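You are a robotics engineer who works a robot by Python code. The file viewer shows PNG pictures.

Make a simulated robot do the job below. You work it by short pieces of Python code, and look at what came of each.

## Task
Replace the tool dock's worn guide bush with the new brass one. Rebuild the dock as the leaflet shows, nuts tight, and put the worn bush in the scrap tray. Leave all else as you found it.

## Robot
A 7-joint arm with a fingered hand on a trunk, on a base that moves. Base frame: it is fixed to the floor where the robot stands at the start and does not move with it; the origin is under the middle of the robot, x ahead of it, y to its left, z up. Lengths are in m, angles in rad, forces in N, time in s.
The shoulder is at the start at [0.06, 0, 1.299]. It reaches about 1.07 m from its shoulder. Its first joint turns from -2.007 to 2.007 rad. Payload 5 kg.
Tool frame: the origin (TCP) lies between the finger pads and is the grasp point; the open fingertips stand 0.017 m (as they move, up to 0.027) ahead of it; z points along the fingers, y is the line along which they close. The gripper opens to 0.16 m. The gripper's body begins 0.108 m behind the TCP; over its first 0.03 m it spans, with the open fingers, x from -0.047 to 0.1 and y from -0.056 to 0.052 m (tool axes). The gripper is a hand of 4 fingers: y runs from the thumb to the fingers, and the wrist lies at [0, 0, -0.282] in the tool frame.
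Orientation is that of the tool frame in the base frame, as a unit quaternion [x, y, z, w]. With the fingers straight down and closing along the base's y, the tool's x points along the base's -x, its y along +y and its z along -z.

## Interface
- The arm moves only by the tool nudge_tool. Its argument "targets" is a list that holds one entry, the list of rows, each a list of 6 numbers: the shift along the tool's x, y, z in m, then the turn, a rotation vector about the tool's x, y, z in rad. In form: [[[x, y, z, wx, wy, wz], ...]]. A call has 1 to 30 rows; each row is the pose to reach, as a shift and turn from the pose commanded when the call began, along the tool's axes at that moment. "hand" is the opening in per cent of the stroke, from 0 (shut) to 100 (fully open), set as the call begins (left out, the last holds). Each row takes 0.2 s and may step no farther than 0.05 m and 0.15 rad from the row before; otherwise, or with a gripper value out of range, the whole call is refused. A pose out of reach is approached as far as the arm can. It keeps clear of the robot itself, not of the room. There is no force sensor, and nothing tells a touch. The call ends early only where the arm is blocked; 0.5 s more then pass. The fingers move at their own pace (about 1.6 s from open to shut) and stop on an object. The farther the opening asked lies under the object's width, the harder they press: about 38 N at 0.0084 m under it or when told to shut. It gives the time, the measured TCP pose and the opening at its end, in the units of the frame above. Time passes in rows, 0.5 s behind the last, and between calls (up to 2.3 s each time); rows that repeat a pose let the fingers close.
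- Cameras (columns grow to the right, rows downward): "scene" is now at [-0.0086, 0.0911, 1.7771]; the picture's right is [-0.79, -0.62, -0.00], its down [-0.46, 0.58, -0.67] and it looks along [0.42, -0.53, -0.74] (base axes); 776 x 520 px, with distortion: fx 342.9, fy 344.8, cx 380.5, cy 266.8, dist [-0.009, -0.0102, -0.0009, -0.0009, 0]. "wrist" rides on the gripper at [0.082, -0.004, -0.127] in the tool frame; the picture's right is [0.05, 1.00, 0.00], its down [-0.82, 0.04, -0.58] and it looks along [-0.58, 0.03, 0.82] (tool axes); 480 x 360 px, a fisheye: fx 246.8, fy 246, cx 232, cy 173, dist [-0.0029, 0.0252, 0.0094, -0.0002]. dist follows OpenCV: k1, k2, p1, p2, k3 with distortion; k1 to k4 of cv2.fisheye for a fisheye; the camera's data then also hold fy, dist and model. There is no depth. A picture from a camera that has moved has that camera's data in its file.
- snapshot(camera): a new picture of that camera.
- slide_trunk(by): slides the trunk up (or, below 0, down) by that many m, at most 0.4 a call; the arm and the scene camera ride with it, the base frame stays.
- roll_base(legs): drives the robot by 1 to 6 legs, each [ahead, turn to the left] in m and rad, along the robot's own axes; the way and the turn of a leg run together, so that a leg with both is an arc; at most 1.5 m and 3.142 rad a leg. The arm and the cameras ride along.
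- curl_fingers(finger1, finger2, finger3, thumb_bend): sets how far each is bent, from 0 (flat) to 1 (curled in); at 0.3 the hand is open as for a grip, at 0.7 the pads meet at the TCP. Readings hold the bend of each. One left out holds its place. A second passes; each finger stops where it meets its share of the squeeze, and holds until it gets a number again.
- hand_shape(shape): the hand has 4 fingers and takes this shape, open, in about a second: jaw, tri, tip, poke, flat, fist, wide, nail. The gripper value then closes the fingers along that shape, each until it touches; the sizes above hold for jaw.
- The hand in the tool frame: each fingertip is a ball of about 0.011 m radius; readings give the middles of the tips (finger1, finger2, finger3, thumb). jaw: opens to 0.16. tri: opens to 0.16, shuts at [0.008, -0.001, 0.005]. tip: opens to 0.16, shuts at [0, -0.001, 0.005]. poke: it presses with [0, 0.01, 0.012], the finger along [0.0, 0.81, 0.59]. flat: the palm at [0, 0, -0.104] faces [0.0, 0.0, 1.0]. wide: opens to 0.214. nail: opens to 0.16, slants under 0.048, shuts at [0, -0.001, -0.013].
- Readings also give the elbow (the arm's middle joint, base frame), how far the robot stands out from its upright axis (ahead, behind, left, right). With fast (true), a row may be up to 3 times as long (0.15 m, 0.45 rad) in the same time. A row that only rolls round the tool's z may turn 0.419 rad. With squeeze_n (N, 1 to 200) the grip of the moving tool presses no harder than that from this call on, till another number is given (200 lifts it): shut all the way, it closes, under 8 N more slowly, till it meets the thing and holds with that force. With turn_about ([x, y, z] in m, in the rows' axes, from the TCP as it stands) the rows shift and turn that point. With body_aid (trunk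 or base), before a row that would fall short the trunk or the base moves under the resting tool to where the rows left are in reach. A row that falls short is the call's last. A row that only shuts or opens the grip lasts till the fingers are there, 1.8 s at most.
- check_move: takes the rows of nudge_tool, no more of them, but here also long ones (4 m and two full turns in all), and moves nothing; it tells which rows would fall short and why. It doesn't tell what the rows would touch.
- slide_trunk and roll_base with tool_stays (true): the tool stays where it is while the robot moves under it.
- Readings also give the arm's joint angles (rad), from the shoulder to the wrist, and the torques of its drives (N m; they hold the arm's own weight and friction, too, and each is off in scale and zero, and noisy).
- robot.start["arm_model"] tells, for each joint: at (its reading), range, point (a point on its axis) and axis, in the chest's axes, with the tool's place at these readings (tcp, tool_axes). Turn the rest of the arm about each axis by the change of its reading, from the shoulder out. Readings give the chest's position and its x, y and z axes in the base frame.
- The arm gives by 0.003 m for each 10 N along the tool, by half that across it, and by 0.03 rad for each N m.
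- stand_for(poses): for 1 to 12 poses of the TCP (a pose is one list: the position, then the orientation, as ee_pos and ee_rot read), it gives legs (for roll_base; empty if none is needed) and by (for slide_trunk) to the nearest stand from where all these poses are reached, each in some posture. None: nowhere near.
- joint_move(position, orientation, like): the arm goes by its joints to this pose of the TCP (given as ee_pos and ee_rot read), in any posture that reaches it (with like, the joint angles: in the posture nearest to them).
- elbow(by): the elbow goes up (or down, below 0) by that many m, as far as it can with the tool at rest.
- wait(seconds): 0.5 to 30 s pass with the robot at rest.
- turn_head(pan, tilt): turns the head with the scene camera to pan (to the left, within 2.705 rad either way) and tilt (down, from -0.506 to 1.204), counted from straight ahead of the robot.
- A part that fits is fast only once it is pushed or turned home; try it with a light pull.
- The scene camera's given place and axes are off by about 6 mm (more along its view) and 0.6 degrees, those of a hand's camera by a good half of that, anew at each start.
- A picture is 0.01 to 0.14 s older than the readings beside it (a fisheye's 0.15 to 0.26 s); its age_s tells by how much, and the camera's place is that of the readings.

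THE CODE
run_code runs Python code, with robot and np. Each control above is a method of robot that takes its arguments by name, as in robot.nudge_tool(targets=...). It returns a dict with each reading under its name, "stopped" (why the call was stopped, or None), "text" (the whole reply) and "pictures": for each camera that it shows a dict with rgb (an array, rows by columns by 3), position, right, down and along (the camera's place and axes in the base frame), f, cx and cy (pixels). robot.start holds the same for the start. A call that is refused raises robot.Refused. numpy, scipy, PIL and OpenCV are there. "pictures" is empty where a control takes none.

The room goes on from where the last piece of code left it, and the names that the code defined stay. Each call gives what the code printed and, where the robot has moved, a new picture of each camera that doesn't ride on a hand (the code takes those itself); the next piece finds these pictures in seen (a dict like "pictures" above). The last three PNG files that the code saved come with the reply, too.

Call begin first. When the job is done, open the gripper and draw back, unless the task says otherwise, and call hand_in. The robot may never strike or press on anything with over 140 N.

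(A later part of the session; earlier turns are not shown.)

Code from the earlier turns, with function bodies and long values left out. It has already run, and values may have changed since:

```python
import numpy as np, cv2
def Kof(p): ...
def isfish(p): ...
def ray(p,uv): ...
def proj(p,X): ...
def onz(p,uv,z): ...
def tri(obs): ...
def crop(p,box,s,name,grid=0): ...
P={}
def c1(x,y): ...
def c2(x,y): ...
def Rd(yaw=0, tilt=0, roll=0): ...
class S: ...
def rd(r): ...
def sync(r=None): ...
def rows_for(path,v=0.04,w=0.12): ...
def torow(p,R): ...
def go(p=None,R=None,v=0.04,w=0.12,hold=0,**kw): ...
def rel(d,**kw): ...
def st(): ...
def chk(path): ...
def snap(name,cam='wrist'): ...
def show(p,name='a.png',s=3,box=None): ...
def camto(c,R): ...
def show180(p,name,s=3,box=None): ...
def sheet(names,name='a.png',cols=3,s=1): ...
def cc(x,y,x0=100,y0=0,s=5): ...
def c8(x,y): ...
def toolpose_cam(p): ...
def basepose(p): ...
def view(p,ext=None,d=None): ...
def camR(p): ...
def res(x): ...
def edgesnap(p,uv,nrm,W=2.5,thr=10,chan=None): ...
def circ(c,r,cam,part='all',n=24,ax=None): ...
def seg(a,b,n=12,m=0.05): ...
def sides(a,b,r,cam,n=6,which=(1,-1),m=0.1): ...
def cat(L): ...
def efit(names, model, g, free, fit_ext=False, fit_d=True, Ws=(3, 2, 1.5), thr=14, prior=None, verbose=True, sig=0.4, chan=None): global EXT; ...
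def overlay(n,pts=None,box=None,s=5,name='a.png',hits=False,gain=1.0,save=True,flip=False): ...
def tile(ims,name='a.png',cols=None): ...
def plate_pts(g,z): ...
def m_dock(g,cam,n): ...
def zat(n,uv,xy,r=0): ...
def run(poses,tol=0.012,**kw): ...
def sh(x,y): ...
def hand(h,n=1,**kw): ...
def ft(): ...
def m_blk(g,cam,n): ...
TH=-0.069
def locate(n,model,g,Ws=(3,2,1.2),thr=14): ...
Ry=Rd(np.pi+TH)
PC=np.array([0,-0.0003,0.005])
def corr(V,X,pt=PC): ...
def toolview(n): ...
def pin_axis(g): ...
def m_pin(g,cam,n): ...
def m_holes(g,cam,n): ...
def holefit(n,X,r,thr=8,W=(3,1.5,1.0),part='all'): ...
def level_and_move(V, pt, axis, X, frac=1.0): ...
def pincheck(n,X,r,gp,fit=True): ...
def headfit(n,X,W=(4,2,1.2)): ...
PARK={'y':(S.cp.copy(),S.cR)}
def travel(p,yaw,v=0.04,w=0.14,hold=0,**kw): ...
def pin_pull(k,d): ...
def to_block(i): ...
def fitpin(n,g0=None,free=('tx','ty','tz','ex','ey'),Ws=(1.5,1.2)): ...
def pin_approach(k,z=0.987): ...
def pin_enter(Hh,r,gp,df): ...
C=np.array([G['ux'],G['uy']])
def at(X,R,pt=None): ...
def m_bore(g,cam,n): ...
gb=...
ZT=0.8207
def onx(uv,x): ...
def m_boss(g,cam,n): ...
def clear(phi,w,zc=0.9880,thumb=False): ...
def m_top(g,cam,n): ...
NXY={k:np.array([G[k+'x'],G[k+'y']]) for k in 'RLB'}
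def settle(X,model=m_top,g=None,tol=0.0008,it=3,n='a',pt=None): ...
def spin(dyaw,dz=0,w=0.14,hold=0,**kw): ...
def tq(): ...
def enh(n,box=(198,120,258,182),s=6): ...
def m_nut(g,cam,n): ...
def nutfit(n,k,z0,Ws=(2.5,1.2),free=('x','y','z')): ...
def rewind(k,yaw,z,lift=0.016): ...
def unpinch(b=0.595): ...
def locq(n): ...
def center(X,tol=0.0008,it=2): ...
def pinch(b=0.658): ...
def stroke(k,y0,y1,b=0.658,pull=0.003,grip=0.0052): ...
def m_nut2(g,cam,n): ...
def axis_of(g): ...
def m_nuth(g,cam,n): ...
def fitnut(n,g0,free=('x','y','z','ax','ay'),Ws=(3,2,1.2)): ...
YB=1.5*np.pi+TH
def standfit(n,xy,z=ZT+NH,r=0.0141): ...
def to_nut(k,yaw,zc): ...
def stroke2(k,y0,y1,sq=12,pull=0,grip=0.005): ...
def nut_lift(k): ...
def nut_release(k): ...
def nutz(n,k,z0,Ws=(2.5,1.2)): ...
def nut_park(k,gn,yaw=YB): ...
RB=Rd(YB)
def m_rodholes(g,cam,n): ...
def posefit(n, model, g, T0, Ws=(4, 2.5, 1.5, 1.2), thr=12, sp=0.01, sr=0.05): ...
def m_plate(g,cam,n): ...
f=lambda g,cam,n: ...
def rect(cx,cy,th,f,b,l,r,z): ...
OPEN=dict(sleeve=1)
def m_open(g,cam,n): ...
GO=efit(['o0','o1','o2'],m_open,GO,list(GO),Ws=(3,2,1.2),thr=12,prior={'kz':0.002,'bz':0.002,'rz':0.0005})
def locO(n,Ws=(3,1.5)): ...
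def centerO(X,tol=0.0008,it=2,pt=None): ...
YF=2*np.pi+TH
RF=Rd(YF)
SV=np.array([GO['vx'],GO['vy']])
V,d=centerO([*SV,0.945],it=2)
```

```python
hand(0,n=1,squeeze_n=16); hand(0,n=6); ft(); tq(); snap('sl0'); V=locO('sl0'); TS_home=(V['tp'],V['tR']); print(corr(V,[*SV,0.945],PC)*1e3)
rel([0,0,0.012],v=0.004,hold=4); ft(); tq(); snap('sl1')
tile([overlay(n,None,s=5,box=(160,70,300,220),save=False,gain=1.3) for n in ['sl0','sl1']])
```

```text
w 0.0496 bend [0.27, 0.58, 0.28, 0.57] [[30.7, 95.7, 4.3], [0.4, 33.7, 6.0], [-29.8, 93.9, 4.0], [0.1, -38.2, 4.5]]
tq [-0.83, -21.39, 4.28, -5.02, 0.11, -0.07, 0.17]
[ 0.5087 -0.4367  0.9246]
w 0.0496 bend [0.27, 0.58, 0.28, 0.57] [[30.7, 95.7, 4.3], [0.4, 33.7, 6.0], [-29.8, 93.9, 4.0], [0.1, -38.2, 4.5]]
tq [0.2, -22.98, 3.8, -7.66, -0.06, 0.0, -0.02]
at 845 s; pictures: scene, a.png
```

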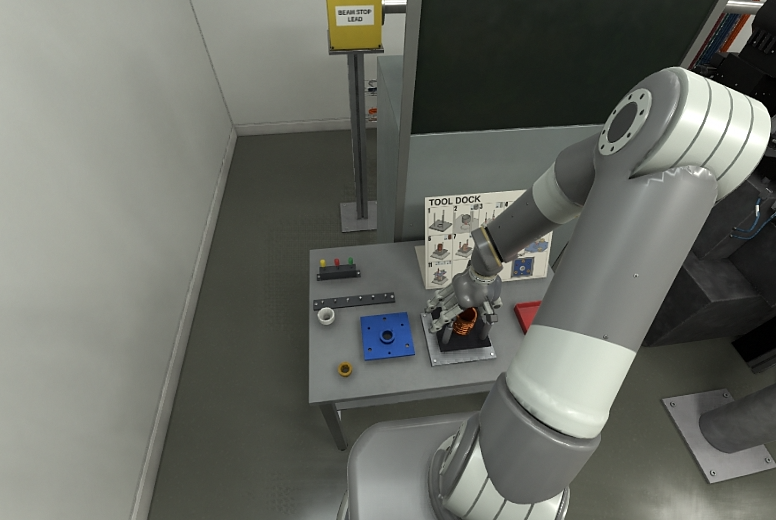

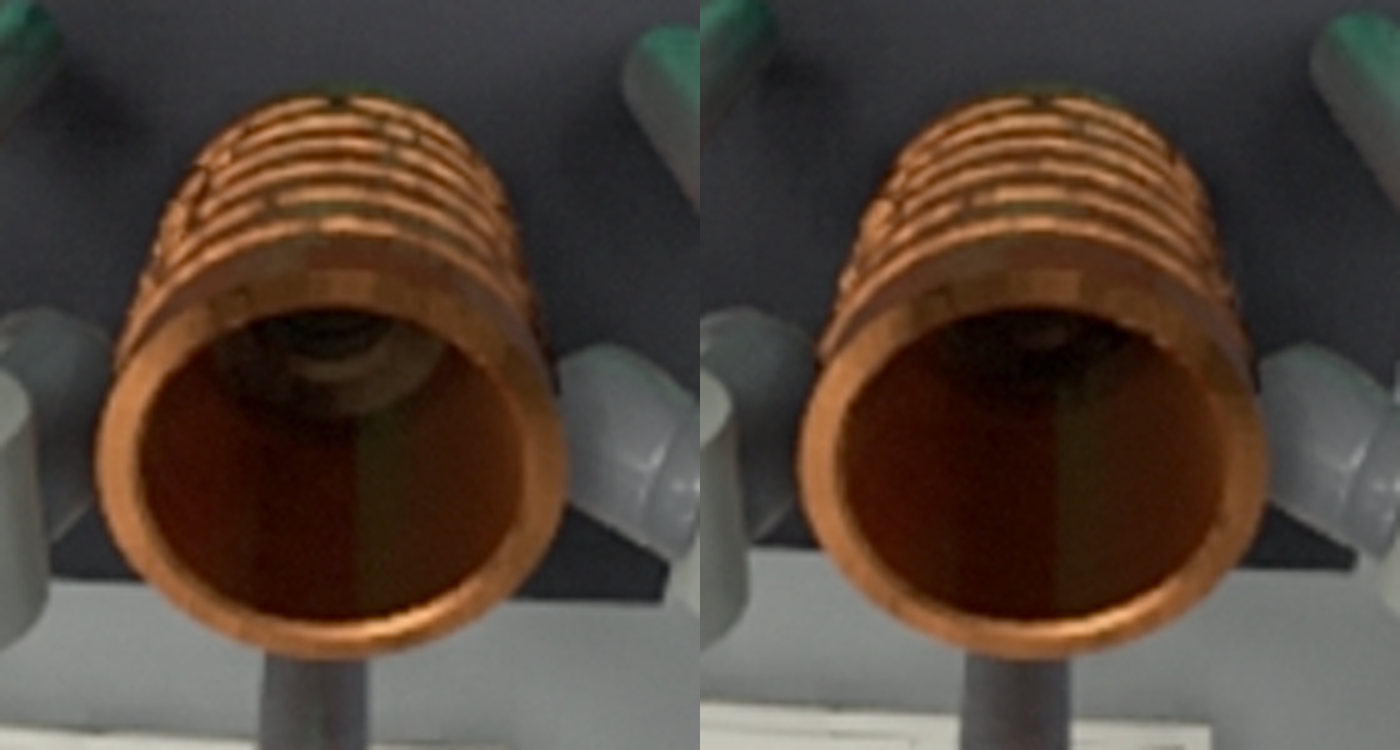

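```python
rel([0,0,0.04],v=0.006,hold=3); OPEN['sleeve']=0; snap('sl2'); locO('sl2'); rel([0,0,0.095],v=0.015,hold=3); snap('sl3'); ft()
def m_sl(g,cam,n):
    top=np.array([g['x'],g['y'],g['z']]); a=axis_of(g)
    return cat([circ(top,0.0278,cam,(np.pi-1.3,np.pi+1.3),16,a),circ(top,0.0232,cam,'all',24,a),circ(top+a*0.075,g['rb'],cam,(-1.1,1.1),16,a)])
def fitsl(n,g0,free=('x','y','z','ax','ay'),Ws=(3,2,1.2)):
    return efit([toolview(n)],m_sl,g0,list(free),fit_d=False,Ws=Ws,thr=8,prior={'x':0.001})
gs0=dict(x=0,y=0,z=-0.0075,ax=0,ay=0,rb=0.0278)
for n in ['sl0','sl3']: gsl=fitsl(n,gs0); print(axis_of(gsl))
SLP=np.array([0.750,0.250]); a=axis_of(gsl); bot=np.array([gsl['x'],gsl['y'],gsl['z']])+a*0.075
travel([*SLP,S.cp[2]],YF,v=0.025); go([*SLP,0.93],v=0.02,hold=2); snap('a'); gsl=fitsl('a',gsl); a=axis_of(gsl); bot=np.array([gsl['x'],gsl['y'],gsl['z']])+a*0.075
V=view(P['a']); p,R=level_and_move(V,bot,a,[*SLP,ZT+0.004]); go(p,R,v=0.008,w=0.04,hold=3); st(); tq()
tile([overlay('sl2',None,s=3,box=(130,20,330,220),save=False,gain=1.4),overlay('a_T',m_sl(gsl,view(P['a_T'])['position'],0)[0],s=3,box=(130,20,330,220),save=False,gain=1.2)])
```

```text
w 0.0493 bend [0.27, 0.58, 0.28, 0.57] [[30.7, 95.7, 4.3], [0.4, 33.7, 6.0], [-29.8, 93.9, 4.0], [0.1, -38.2, 4.5]]
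n [46] rms 0.90 x=-2.0(0.2) y=-1.0(0.1) z=-5.5(0.3) ax=-2.3(0.3) ay=0.5(0.4)
[-0.0235  0.0054  0.9997]
n [43] rms 0.74 x=-1.5(0.2) y=-0.8(0.1) z=-6.3(0.3) ax=0.1(0.3) ay=0.0(0.3)
[0.001  0.0005 1.    ]
n [48] rms 0.64 x=-2.2(0.2) y=-0.8(0.1) z=-6.1(0.2) ax=0.8(0.2) ay=-0.2(0.3)
t 856.2 p [0.7466 0.251  0.8966] err mm [-1.7  0.2  1.6] rot err [ 0.001  0.001 -0.005] w 0.0492 q [-0.178, 0.848, 0.382, 2.002, -0.874, 0.492, -0.567]
tq [-0.54, -27.33, 5.14, -5.29, -0.01, -0.06, 0.22]
at 856 s; pictures: scene, a.png
```

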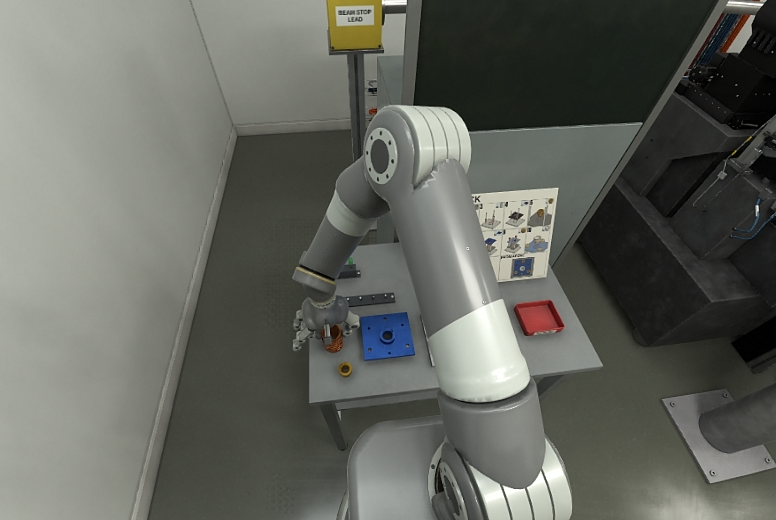

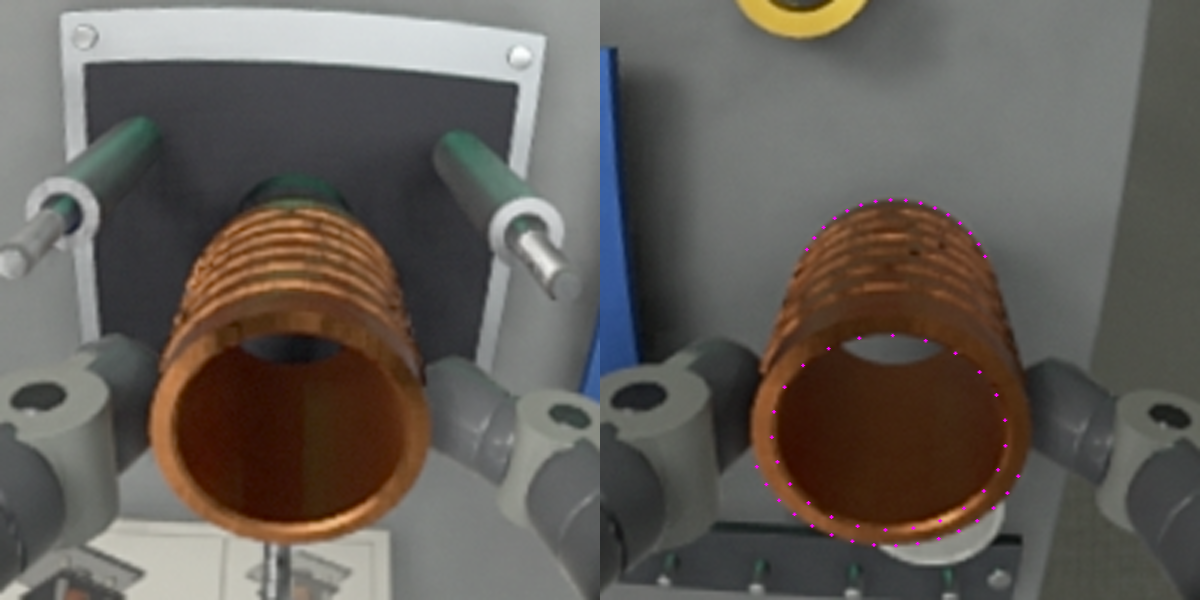

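```python
for i in range(3): rel([0,0,-0.002],v=0.001,hold=1); st(); tq()
snap('a'); PARK['sleeve']=(S.cp.copy(),S.cR)
hand(46,n=4); snap('b'); rel([0,0,0.06],v=0.012,hold=3); snap('sl_parked')
tile([overlay(n,None,s=3,box=(150,40,310,220),save=False,gain=1.3) for n in ['a','b','sl_parked']],'w.png')
NB=np.array([0.6574,0.2265])
go([0.66,0.225,0.96],hold=3); snap('nb0')
travel([0.66,0.225,0.96],np.radians(270),hold=3); snap('nb1')
travel([0.66,0.225,0.96],np.radians(180),hold=3); snap('nb2'); st()
tile([overlay(n,proj_pts,s=9,save=False,gain=1.3) for n in ['nb0','nb1','nb2'] for proj_pts in [np.array([[*(NB+o),z] for o in ([.014,.014],[-.014,-.014],[.014,-.014],[-.014,.014]) for z in (0.82,0.85)])]])
```

```text
t 857.0 p [0.7467 0.2486 0.8935] err mm [-1.6 -2.2  0.5] rot err [ 0.001  0.001 -0.005] w 0.0492 q [-0.18, 0.853, 0.379, 2.0, -0.876, 0.487, -0.565]
tq [-0.77, -26.18, 5.59, -6.03, -0.1, -0.15, 0.1]
t 857.7 p [0.7464 0.2491 0.8921] err mm [-1.9 -1.7  1.1] rot err [ 0.001  0.001 -0.005] w 0.0492 q [-0.182, 0.859, 0.375, 1.998, -0.878, 0.483, -0.564]
tq [-0.9, -26.61, 5.96, -5.1, 0.02, -0.03, 0.12]
t 858.4 p [0.7479 0.2507 0.8897] err mm [-0.4 -0.1  0.7] rot err [ 0.003  0.001 -0.005] w 0.0492 q [-0.183, 0.864, 0.372, 1.995, -0.88, 0.482, -0.562]
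tq [0.03, -26.48, 5.35, -5.92, -0.09, 0.02, 0.08]
t 869.5 p [0.6592 0.2241 0.9602] err mm [-0.8 -0.9  0.2] rot err [-0.002  0.    -0.002] w 0.0725 q [-0.709, 0.543, -0.185, 2.307, 0.22, 0.363, 1.651]
at 870 s; pictures: scene, w.png, a.png
```

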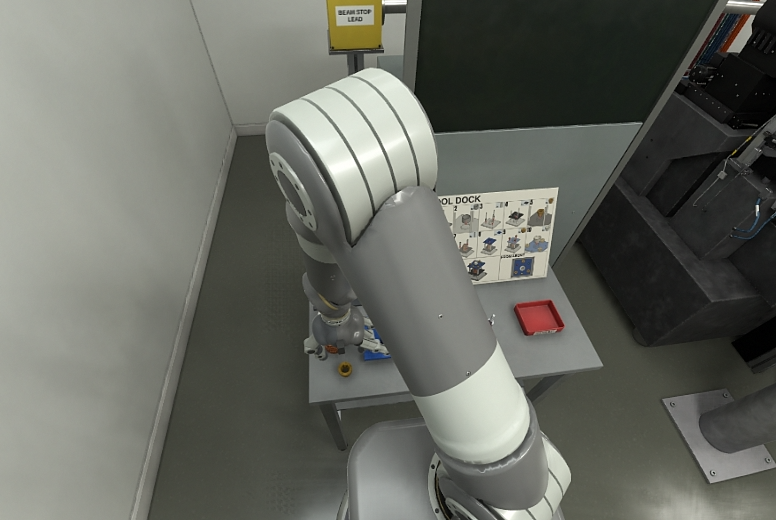

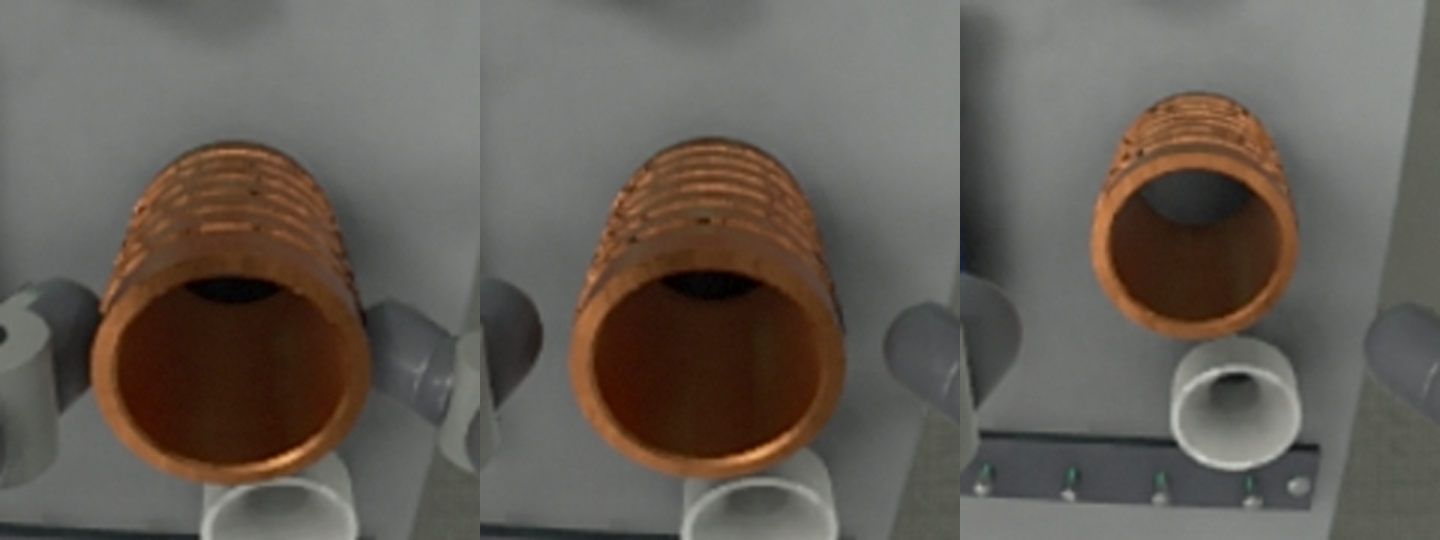

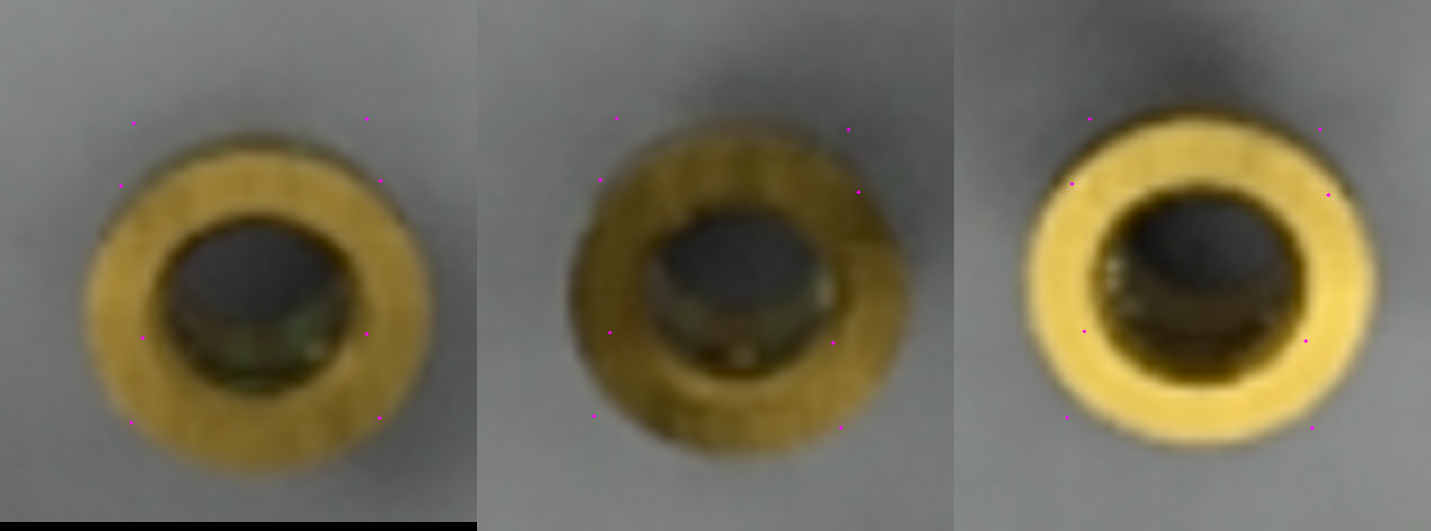

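```python
def m_bush(g,cam,n):
    c=[g['x'],g['y'],g['z']]
    return cat([circ(c,g['ro'],cam,(1.3,2*np.pi-1.3),24),circ(c,g['ri'],cam,'all',16)])
GN=efit(['nb0','nb1','nb2'],m_bush,dict(x=0.6574,y=0.2265,z=0.847,ro=0.019,ri=0.0113),['x','y','z','ro','ri'],Ws=(3,2,1.2),thr=8)
go([0.68,0.1,1.06]); travel(at([*C,1.03],Ry),np.pi+TH,hold=4); snap('wb0'); locO('wb0')
travel(at([*C,1.03],RB),YB,hold=4); snap('wb1'); locO('wb1')
travel(at([*C,1.03],RF),YF,hold=4); snap('wb2'); locO('wb2')
def boxpts(c,r,z0,z1): return np.array([[c[0]+a,c[1]+b,z] for a in (-r,r) for b in (-r,r) for z in (z0,z1)])
def zoomat(n,X,h=30,s=7,gain=1.6,pts=None):
    u=proj(view(P[n]),X)[0].round().astype(int); u=np.clip(u,h,[480-h,360-h]); return overlay(n,pts,box=(u[0]-h,u[1]-h,u[0]+h,u[1]+h),s=s,gain=gain,save=False)
tile([zoomat(n,[*C,0.90],gain=2) for n in ['wb0','wb1','wb2']]+[zoomat(n,[*NB,0.835]) for n in ['f1','f0','f2']],cols=3)
```

```text
n [32, 31, 40] rms 0.39 x=659.3(0.4) y=226.6(0.4) z=848.5(1.3) ro=19.0(0.1) ri=12.2(0.1)
at 880 s; pictures: scene, a.png
```

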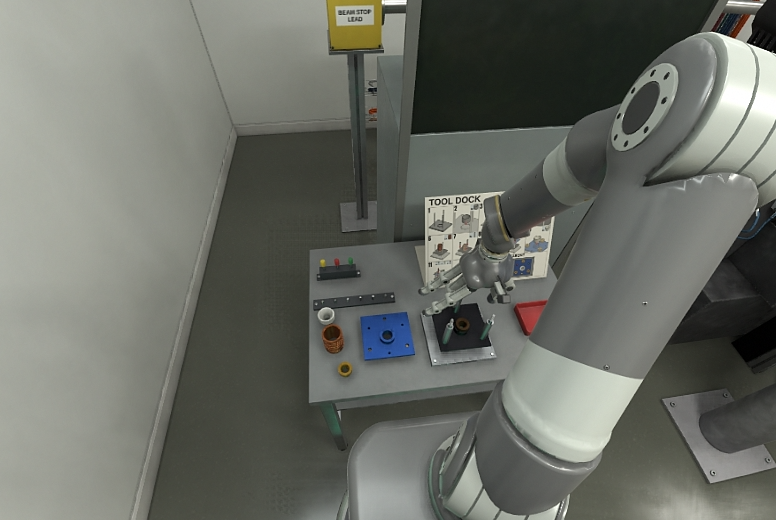

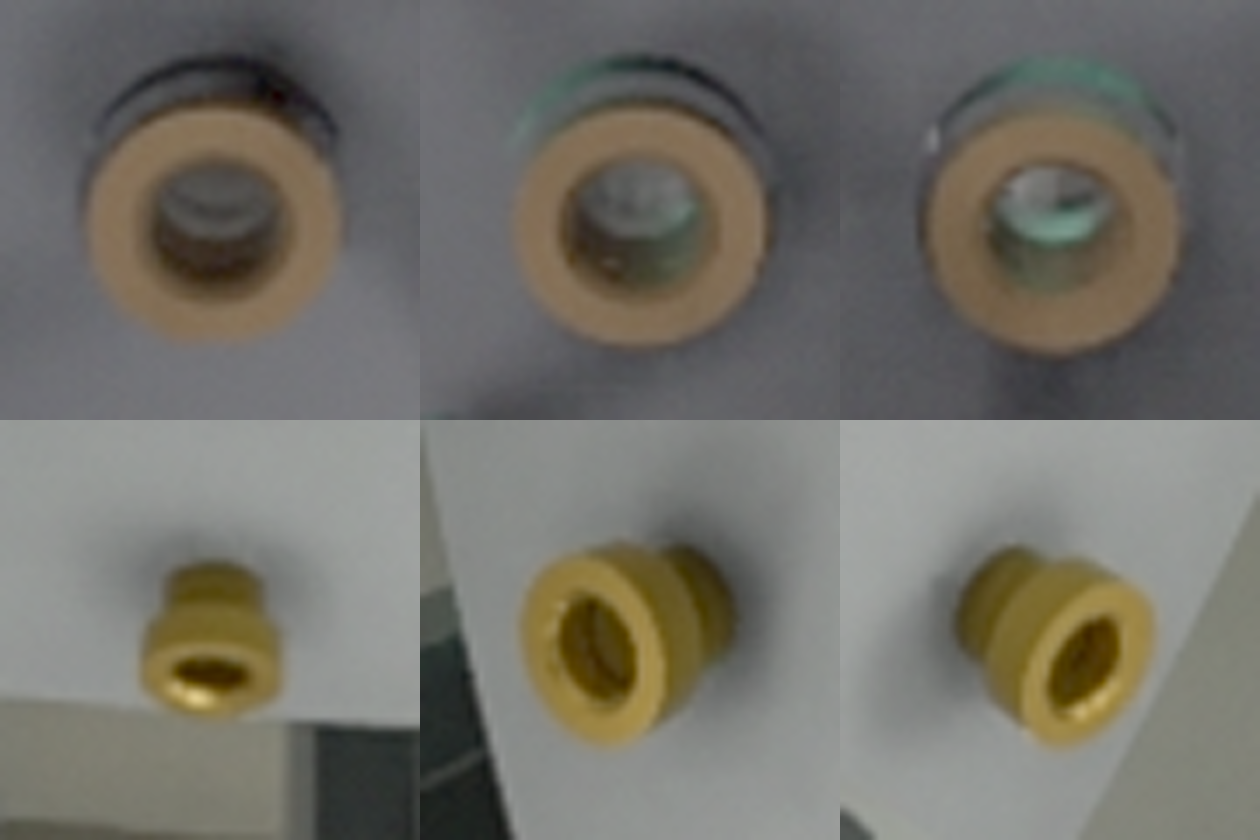

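```python
def m_wb(g,cam,n):
    c=[g['x'],g['y'],g['z']]
    return cat([circ(c,g['ro'],cam,(1.3,2*np.pi-1.3),24),circ(c,g['ri'],cam,'all',16),circ([g['bx'],g['by'],0.8816],g['br'],cam,(-1,1),10)])
GW=efit(['wb0','wb1','wb2'],m_wb,dict(x=0.700,y=-0.1134,z=0.912,ro=0.019,ri=0.012,bx=0.700,by=-0.1134,br=0.022),['x','y','z','ro','ri','bx','by','br'],fit_d=False,Ws=(3,2,1.2),thr=6)
def m_nb(g,cam,n):
    c=np.array([g['x'],g['y'],g['z']]); L=[circ(c,0.019,cam,(1.5,2*np.pi-1.5),16)]
    if n[0]=='f': L+=[circ(c,0.019,cam,(-1,1),8),circ(c-[0,0,g['h']],0.019,cam,(-1.3,1.3),10),circ([g['x'],g['y'],g['zb']],g['rs'],cam,(-1.2,1.2),10),sides(c-[0,0,0.024],[g['x'],g['y'],g['zb']+0.002],g['rs'],cam,3)]
    return cat(L)
for z in (0.849,0.854):
    GN2=efit(['nb0','nb1','nb2','f0','f1','f2'],m_nb,dict(x=0.6593,y=0.2266,z=z,h=0.016,zb=0.8207,rs=0.014),['x','y','z','h','zb','rs'],fit_d=True,Ws=(3,2,1.2),thr=6)
tile([zoomat(n,[*C,0.90],gain=2,pts=m_wb(GW,view(P[n])['position'],n)[0]) for n in ['wb0','wb1','wb2']]+[zoomat(n,[*NB,0.835],pts=m_nb(GN2,view(P[n])['position'],n)[0]) for n in ['f1','f0','f2']],cols=3)
```

```text
n [48, 48, 37] rms 0.41 x=700.8(0.1) y=-113.4(0.1) z=910.3(0.3) ro=18.9(0.1) ri=12.3(0.1) bx=700.7(0.2) by=-113.6(0.2) br=21.8(0.1)
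n [16, 16, 16, 50, 45, 49] rms 0.42 x=659.1(0.4) y=226.6(0.3) z=849.0(0.5) h=11.7(0.2) zb=820.0(0.6) rs=13.8(0.1)
n [16, 16, 16, 50, 46, 49] rms 0.44 x=659.1(0.4) y=226.6(0.3) z=849.0(0.5) h=11.7(0.2) zb=820.1(0.6) rs=13.8(0.1)
at 880 s; pictures: a.png
```

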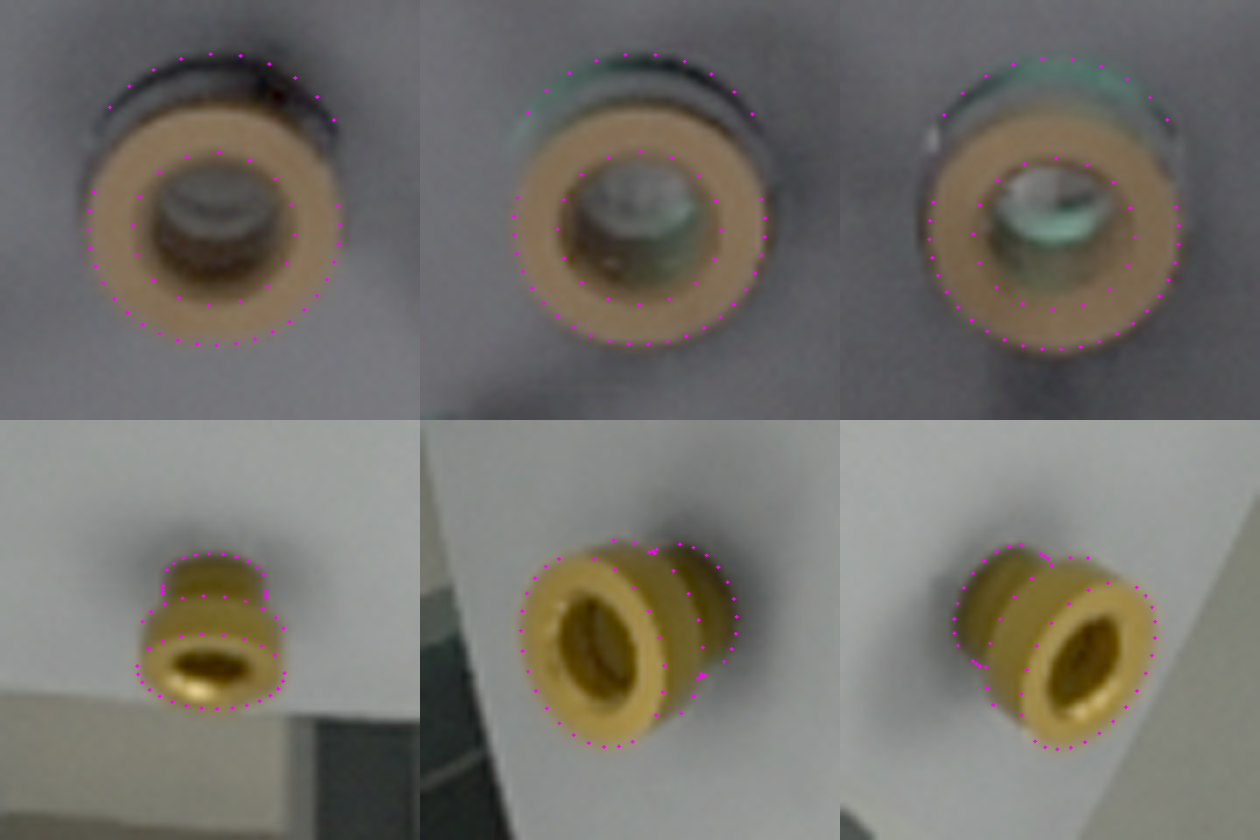

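```python
def caps(w,spare):
    Lc=[]
    def chain(pts,rs):
        for a,b,r in zip(pts[:-1],pts[1:],rs):
            for t in np.linspace(0,1,14): Lc.append((*(np.array(a)*(1-t)+np.array(b)*t),r))
    chain([(0,w/2+11,6),(0,w/2+28,-13),(0,56+(w-26)*.25,-53),(0,30,-113)],[11,12,13])
    chain([(0,-(w/2+13),4),(0,-(w/2+21),-19),(0,-(58+(w-26)*.235),-55),(0,-42,-105)],[14,16,18])
    for x in (30,-30):
        chain([(x,125,-14),(x,109,-34),(x,81,-66),(x,30,-113)] if spare==0 else [(x,95,4),(x,91,-20),(x,70,-57),(x,30,-113)],[11,12,13])
    for x in np.linspace(-50,50,21):
        for y in np.linspace(-56,52,15): Lc.append((x,y,-104,0))
    return np.array(Lc)
def clr(p,R,w,spare):
    Cp=caps(w,spare); X=(np.array(p)+R.apply(Cp[:,:3]*1e-3))*1e3; out=[]
    for k in 'LRB':
        dh=np.linalg.norm(X[:,:2]-NXY[k]*1e3,axis=1); m=1e9
        for r,top in ((4,999),(9.1,967.5)):
            m=min(m,np.min(np.hypot(np.maximum(dh-r,0),np.maximum(X[:,2]-top,0))-Cp[:,3]))
        out.append(round(m,1))
    return out
BC=np.array([GW['x'],GW['y']])
for off in (0,4,7,10):
    for tl in (0,0.12,0.18,0.24):
        R=Rd(YF-np.radians(off),-tl); p=at([*BC,0.9065],R)
        print(off,tl,[float(v) for v in np.min([clr(p,R,w,s) for w in (32,52) for s in (0,1)],0)])
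```

```text
0 0 [-13.0, 5.0, 18.0]
0 0.12 [-5.1, 10.2, 9.7]
0 0.18 [-0.2, 11.6, 6.7]
0 0.24 [3.1, 12.2, 3.9]
4 0 [-11.7, 0.9, 18.0]
4 0.12 [-1.1, 6.9, 9.7]
4 0.18 [4.0, 8.3, 6.7]
4 0.24 [7.1, 9.7, 3.9]
7 0 [-9.1, -2.2, 17.8]
7 0.12 [1.8, 4.4, 9.7]
7 0.18 [7.0, 5.9, 6.7]
7 0.24 [10.2, 7.3, 3.9]
10 0 [-6.5, -5.3, 17.8]
10 0.12 [4.6, 1.7, 9.7]
10 0.18 [10.0, 3.5, 6.7]
10 0.24 [13.4, 4.9, 4.2]
at 880 s; pictures: none, as the robot has not moved
```

```python
YW=YF-np.radians(6.5); RW=Rd(YW,-0.18)
hand(33,n=1); go(at([*BC,1.02],RW),RW,w=0.06,hold=3); S.yaw=YW; centerO([*BC,1.02],it=1); tq()
rel([0,0,-0.075],v=0.012,hold=3); V,d=centerO([*BC,0.945],it=1); tq(); P['b']=P['a']
for dz in (0.013,0.010,0.008): rel([0,0,-dz],v=0.004,hold=1); tq(); st()
snap('c'); V=locO('c'); print(corr(V,[*BC,0.9065],PC)*1e3, clr(V['tp'],V['tR'],52,0))
overlay('c',None,s=3,box=(20,0,460,330),gain=1.4)
```

```text
left [ 0.8  1.2 -0.5] hits 128
tq [0.06, -21.94, 3.57, -7.4, 0.02, 0.43, 0.03]
left [-0.6  0.6  0. ] hits 119
tq [-0.38, -23.92, 2.12, -5.47, 0.06, 0.3, 0.04]
tq [0.1, -24.73, 3.03, -5.76, -0.04, 0.32, 0.19]
t 887.8 p [ 0.7018 -0.1126  0.9339] err mm [-1.1 -0.5 -1.2] rot err [-0.006  0.002  0.   ] w 0.0524 q [0.51, 0.731, 0.244, 2.032, -0.548, 0.696, -1.637]
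tq [-0.43, -24.16, 3.61, -4.51, 0.05, 0.29, 0.15]
t 888.7 p [ 0.7005 -0.1126  0.9249] err mm [-2.4 -0.5 -0.2] rot err [-0.006  0.002  0.   ] w 0.0524 q [0.504, 0.752, 0.237, 2.028, -0.55, 0.677, -1.627]
tq [-0.19, -23.79, 2.86, -4.89, 0.05, 0.28, 0.13]
t 889.4 p [ 0.7023 -0.1151  0.9176] err mm [-0.6 -3.   0.5] rot err [-0.006 -0.     0.   ] w 0.0524 q [0.499, 0.773, 0.23, 2.018, -0.553, 0.665, -1.618]
[-0.5087  1.2762 -9.2726] [np.float64(11.5), np.float64(6.7), np.float64(15.9)]
at 889 s; pictures: scene, a.png
```

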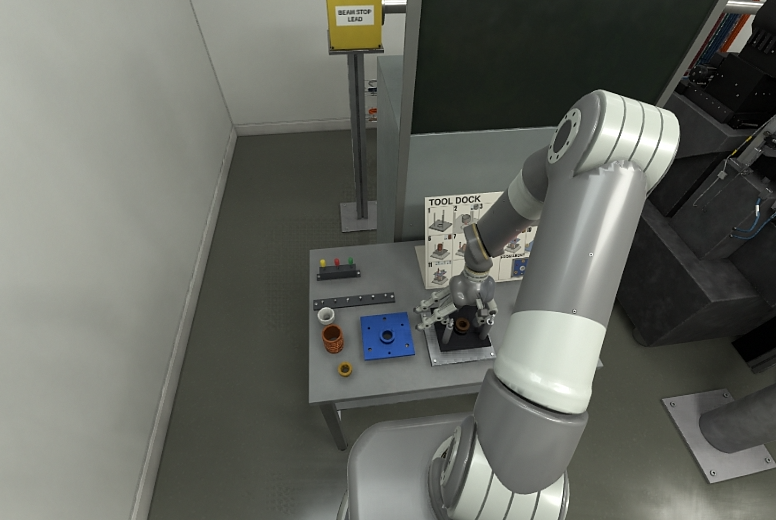

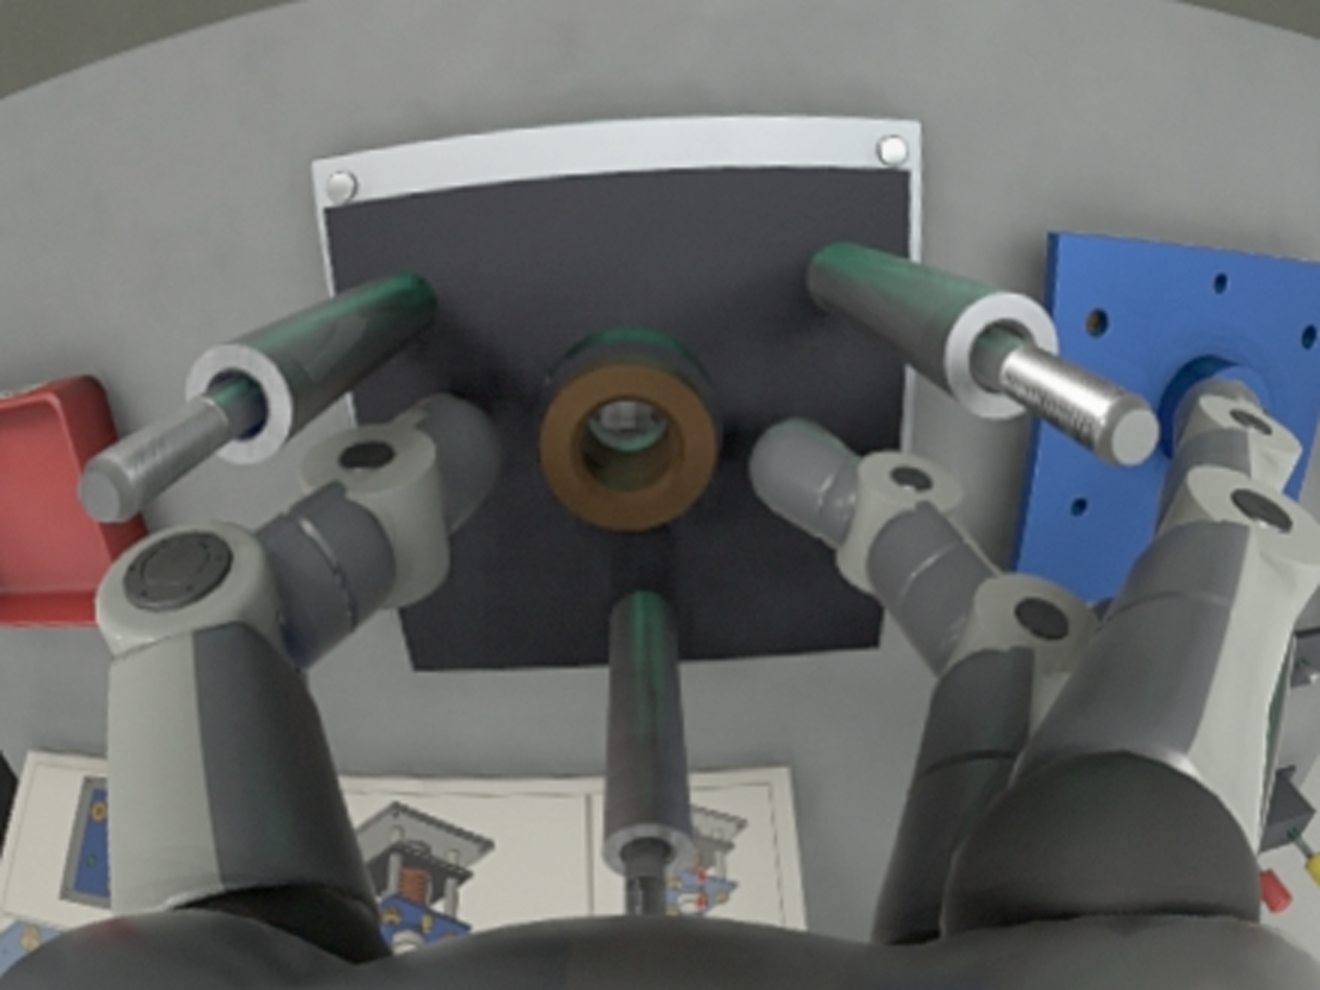

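```python
run([(S.cp,S.cR)]*3); snap('c'); V=locO('c'); d=corr(V,[*BC,0.9065],PC); print(d*1e3,P['c']['d']*1e3,len(P['c']['hits']))
rel(d,v=0.003,hold=4); tq(); V,d=centerO([*BC,0.9065],it=2); tq(); st(); P['b']=P['a']
g=efit(['b'],m_bush,dict(x=BC[0],y=BC[1],z=0.9103,ro=0.019,ri=0.0122),['x','y'],fit_d=False,Ws=(2,1.2),thr=6)
hand(0,n=1,squeeze_n=12); hand(0,n=5); ft(); tq(); snap('wg0'); V=locO('wg0'); TB_home=(V['tp'],V['tR'])
rel([0,0,0.008],v=0.002,hold=4); ft(); tq(); snap('wg1')
tile([overlay(n,None,s=4,box=(165,100,295,200),save=False,gain=1.6) for n in ['b','wg0','wg1']])
```

```text
[-0.5444  1.3045 -7.0954] [ 0.3924 -0.238   0.284  -0.3823 -1.3874  1.2171] 113
tq [-0.74, -24.33, 3.46, -5.35, -0.04, 0.39, 0.11]
left [ 0.3 -0.5  0.4] hits 109
tq [-0.74, -24.33, 3.46, -5.35, -0.04, 0.39, 0.11]
t 891.6 p [ 0.701  -0.113   0.9107] err mm [-1.4 -2.3  0.7] rot err [-0.006 -0.     0.   ] w 0.0524 q [0.492, 0.787, 0.225, 2.018, -0.555, 0.648, -1.604]
n [35] rms 0.45 x=700.5(0.1) y=-113.5(0.1)
w 0.0333 bend [0.26, 0.62, 0.25, 0.61] [[30.9, 95.6, 3.5], [0.2, 25.8, 6.0], [-29.9, 97.0, 4.0], [0.1, -29.9, 4.2]]
tq [-1.05, -23.56, 3.65, -5.08, 0.09, 0.36, 0.22]
w 0.0329 bend [0.27, 0.62, 0.25, 0.61] [[30.4, 94.7, 4.8], [0.2, 25.8, 6.0], [-29.9, 97.0, 4.0], [0.1, -29.9, 4.2]]
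tq [-0.31, -23.97, 3.79, -5.69, 0.05, 0.51, 0.15]
at 896 s; pictures: scene, a.png
```

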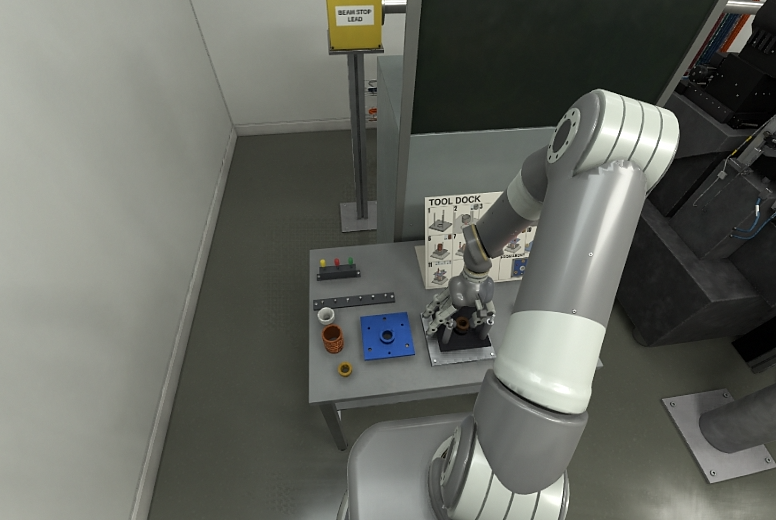

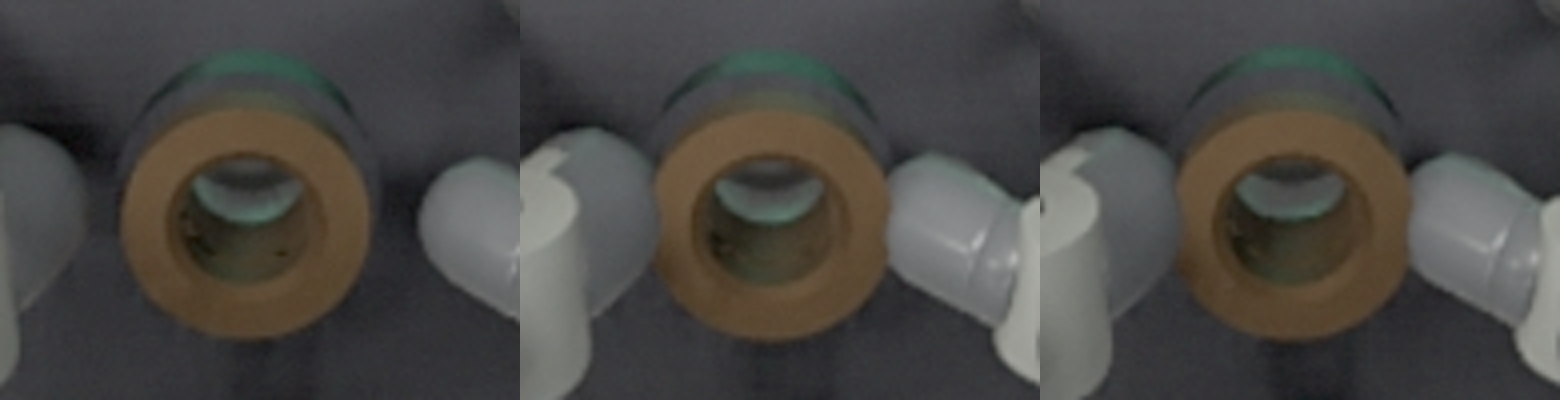

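```python
rel([0,0,0.025],v=0.004,hold=3); snap('wg2'); locO('wg2'); ft(); tq()
rel([0,0,0.115],v=0.012,hold=3); snap('wg3'); locO('wg3'); ft()
go(at([0.71,-0.36,1.02],RW),v=0.025,hold=4); snap('tr0'); st()
tile([overlay(n,None,s=2,box=(60,0,420,300),save=False,gain=1.4) for n in ['wg2','tr0']])
```

```text
w 0.0337 bend [0.27, 0.63, 0.28, 0.61] [[30.4, 94.7, 4.8], [0.2, 25.8, 6.0], [-29.6, 93.9, 4.6], [0.1, -29.9, 4.2]]
tq [-0.25, -23.0, 3.55, -5.2, 0.02, 0.39, 0.04]
w 0.0337 bend [0.27, 0.63, 0.28, 0.61] [[30.4, 94.7, 4.8], [0.2, 25.8, 6.0], [-29.6, 93.9, 4.6], [0.1, -29.9, 4.2]]
t 904.3 p [ 0.7095 -0.3622  1.0237] err mm [-1.4 -2.3 -1.2] rot err [-0.001 -0.001 -0.   ] w 0.0337 q [0.827, 0.791, 0.209, 1.541, -0.614, 1.164, -2.274]
at 904 s; pictures: scene, a.png
```

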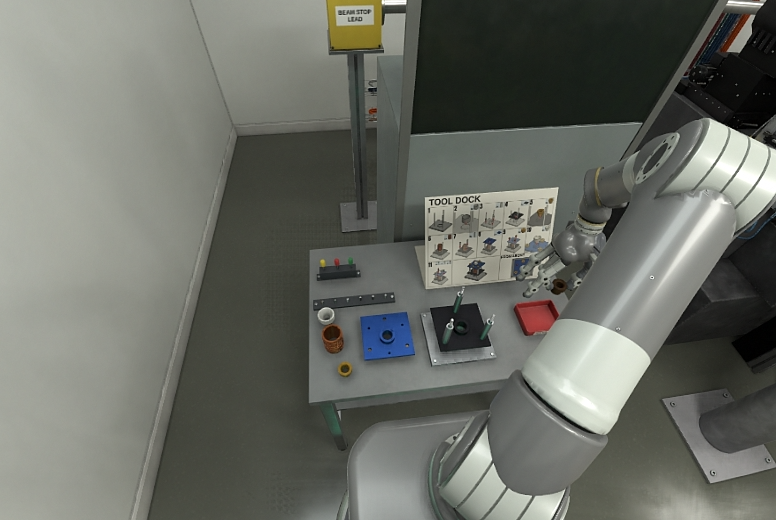

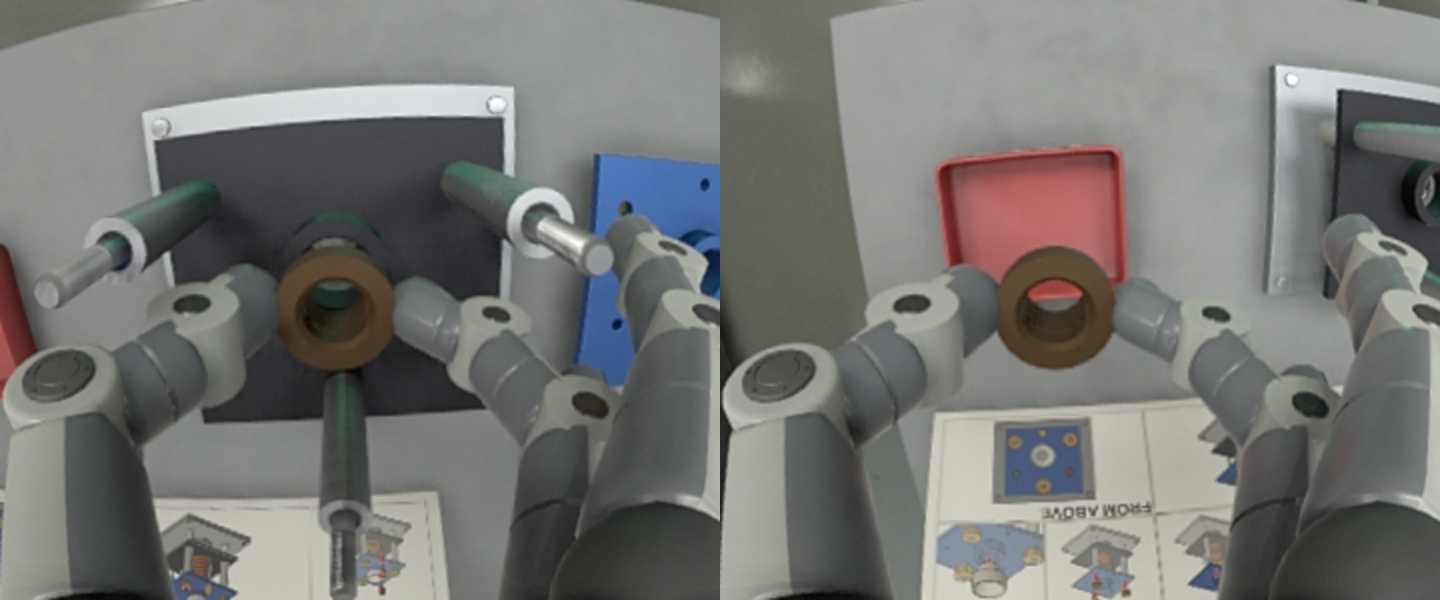

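```python
def m_tray(g,cam,n):
    c=rect(g['x'],g['y'],g['th'],g['a'],g['a'],g['b'],g['b'],g['z'])
    return cat([seg(c[i],c[(i+1)%4],10,0.12) for i in range(4) if np.cross(c[(i+1)%4]-c[i],cam-c[i])[2]<0.003])
Vt=view(P['tr0']); print(onz(Vt,[cc(936-720,160,60,0,2),cc(1122-720,144,60,0,2),cc(1130-720,290,60,0,2)],0.85))
GT=efit(['tr0','w1','c0','c3','pl0'],m_tray,dict(x=0.708,y=-0.375,th=TH,a=0.057,b=0.068,z=0.85),['x','y','th','a','b','z'],fit_d=False,Ws=(6,4,2,1.2),chan=[1,-1,0])
tile([overlay(n,m_tray(GT,view(P[n])['position'],n)[0],s=4,save=False) for n in ['tr0','w1','pl0']])
def m_bh(g,cam,n):
    top=np.array([g['x'],g['y'],g['z']]); a=axis_of(g)
    return cat([circ(top,0.019,cam,(np.pi-1.15,np.pi+1.15),16,a),circ(top,0.019,cam,(-1.1,1.1),14,a),circ(top,0.0122,cam,'all',16,a),circ(top+a*0.012,0.019,cam,(-1.0,1.0),12,a),circ(top+a*0.029,0.010,cam,(np.pi-0.6,np.pi+0.6),8,a)])
def fitbush(n,g0,Ws=(3,2,1.2)):
    return efit([toolview(n)],m_bh,g0,['x','y','z','ax','ay'],fit_d=False,Ws=Ws,thr=6,prior={'x':0.001})
a0=RW.inv().apply([0,0,-1]); gb0=dict(x=-0.0007,y=0,z=0.001,ax=a0[0]/10,ay=0); print(a0)
for n in ['wg0','tr0']: gb=fitbush(n,gb0)
overlay('tr0_T',m_bh(gb,view(P['tr0_T'])['position'],0)[0],s=8,name='w.png',gain=1.4)
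```

```text
[[ 0.6594 -0.4347  0.85  ]
 [ 0.6666 -0.3176  0.85  ]
 [ 0.764  -0.3219  0.85  ]]
Traceback (most recent call last):
  File "code95", line 6, in <module>
    GT=efit(['tr0','w1','c0','c3','pl0'],m_tray,dict(x=0.708,y=-0.375,th=TH,a=0.057,b=0.068,z=0.85),['x','y','th','a','b','z'],fit_d=False,Ws=(6,4,2,1.2),chan=[1,-1,0])
  File "code15", line 54, in efit
    sol=least_squares(res,x0,x_scale=0.001,max_nfev=12); g,ext,D=unpack(sol.x)
  File "code15", line 47, in res
    z=((proj(V,X)-q)*nr).sum(1)[ok]/sig
        ~~~~~~~~~^~
ValueError: operands could not be broadcast together with shapes (20,2) (40,2)
at 904 s; pictures: none, as the robot has not moved
```

```python
def m_tray(g,cam,n):
    c=rect(g['x'],g['y'],g['th'],g['a'],g['a'],g['b'],g['b'],g['z'])
    vis=P[n].setdefault('tvis',[np.cross(c[(i+1)%4]-c[i],cam-c[i])[2]<0.0005 for i in range(4)])
    return cat([seg(c[i],c[(i+1)%4],10,0.12) for i in range(4) if vis[i]])
GT=efit(['tr0','w1','c0','c3','pl0'],m_tray,dict(x=0.711,y=-0.379,th=-0.05,a=0.05,b=0.06,z=0.85),['x','y','th','a','b','z'],fit_d=False,Ws=(5,3,2,1.2),chan=[1,-1,0])
tile([overlay(n,m_tray(GT,view(P[n])['position'],n)[0],s=4,save=False) for n in ['tr0','w1','pl0']])
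def m_bh(g,cam,n):
    top=np.array([g['x'],g['y'],g['z']]); a=axis_of(g)
    return cat([circ(top,0.019,cam,(np.pi-1.15,np.pi+1.15),16,a),circ(top,0.019,cam,(-1.1,1.1),14,a),circ(top,0.0122,cam,'all',16,a),circ(top+a*0.012,0.019,cam,(-1.0,1.0),12,a),circ(top+a*0.029,0.010,cam,(np.pi-0.6,np.pi+0.6),8,a)])
def fitbush(n,g0,Ws=(3,2,1.2)):
    return efit([toolview(n)],m_bh,g0,['x','y','z','ax','ay'],fit_d=False,Ws=Ws,thr=6,prior={'x':0.001})
a0=RW.inv().apply([0,0,-1]); gb0=dict(x=-0.0007,y=0,z=0.001,ax=a0[0]/10,ay=0); print(a0)
for n in ['wg0','tr0']: gb=fitbush(n,gb0)
overlay('tr0_T',m_bh(gb,view(P['tr0_T'])['position'],0)[0],s=8,name='w.png',gain=1.4)
```

```text
n [22, 20, 20, 15, 30] rms 0.51 x=712.8(0.2) y=-380.3(0.1) th=-61.6(3.4) a=50.7(0.2) b=60.4(0.2) z=847.6(0.4)
[-0.179  -0.      0.9838]
n [50] rms 0.48 x=0.0(0.2) y=-0.1(0.1) z=1.3(0.4) ax=-17.2(0.5) ay=-1.1(1.0)
n [51] rms 0.40 x=-0.5(0.2) y=-0.1(0.1) z=1.9(0.3) ax=-16.8(0.5) ay=-1.5(1.0)
at 904 s; pictures: a.png, w.png
```

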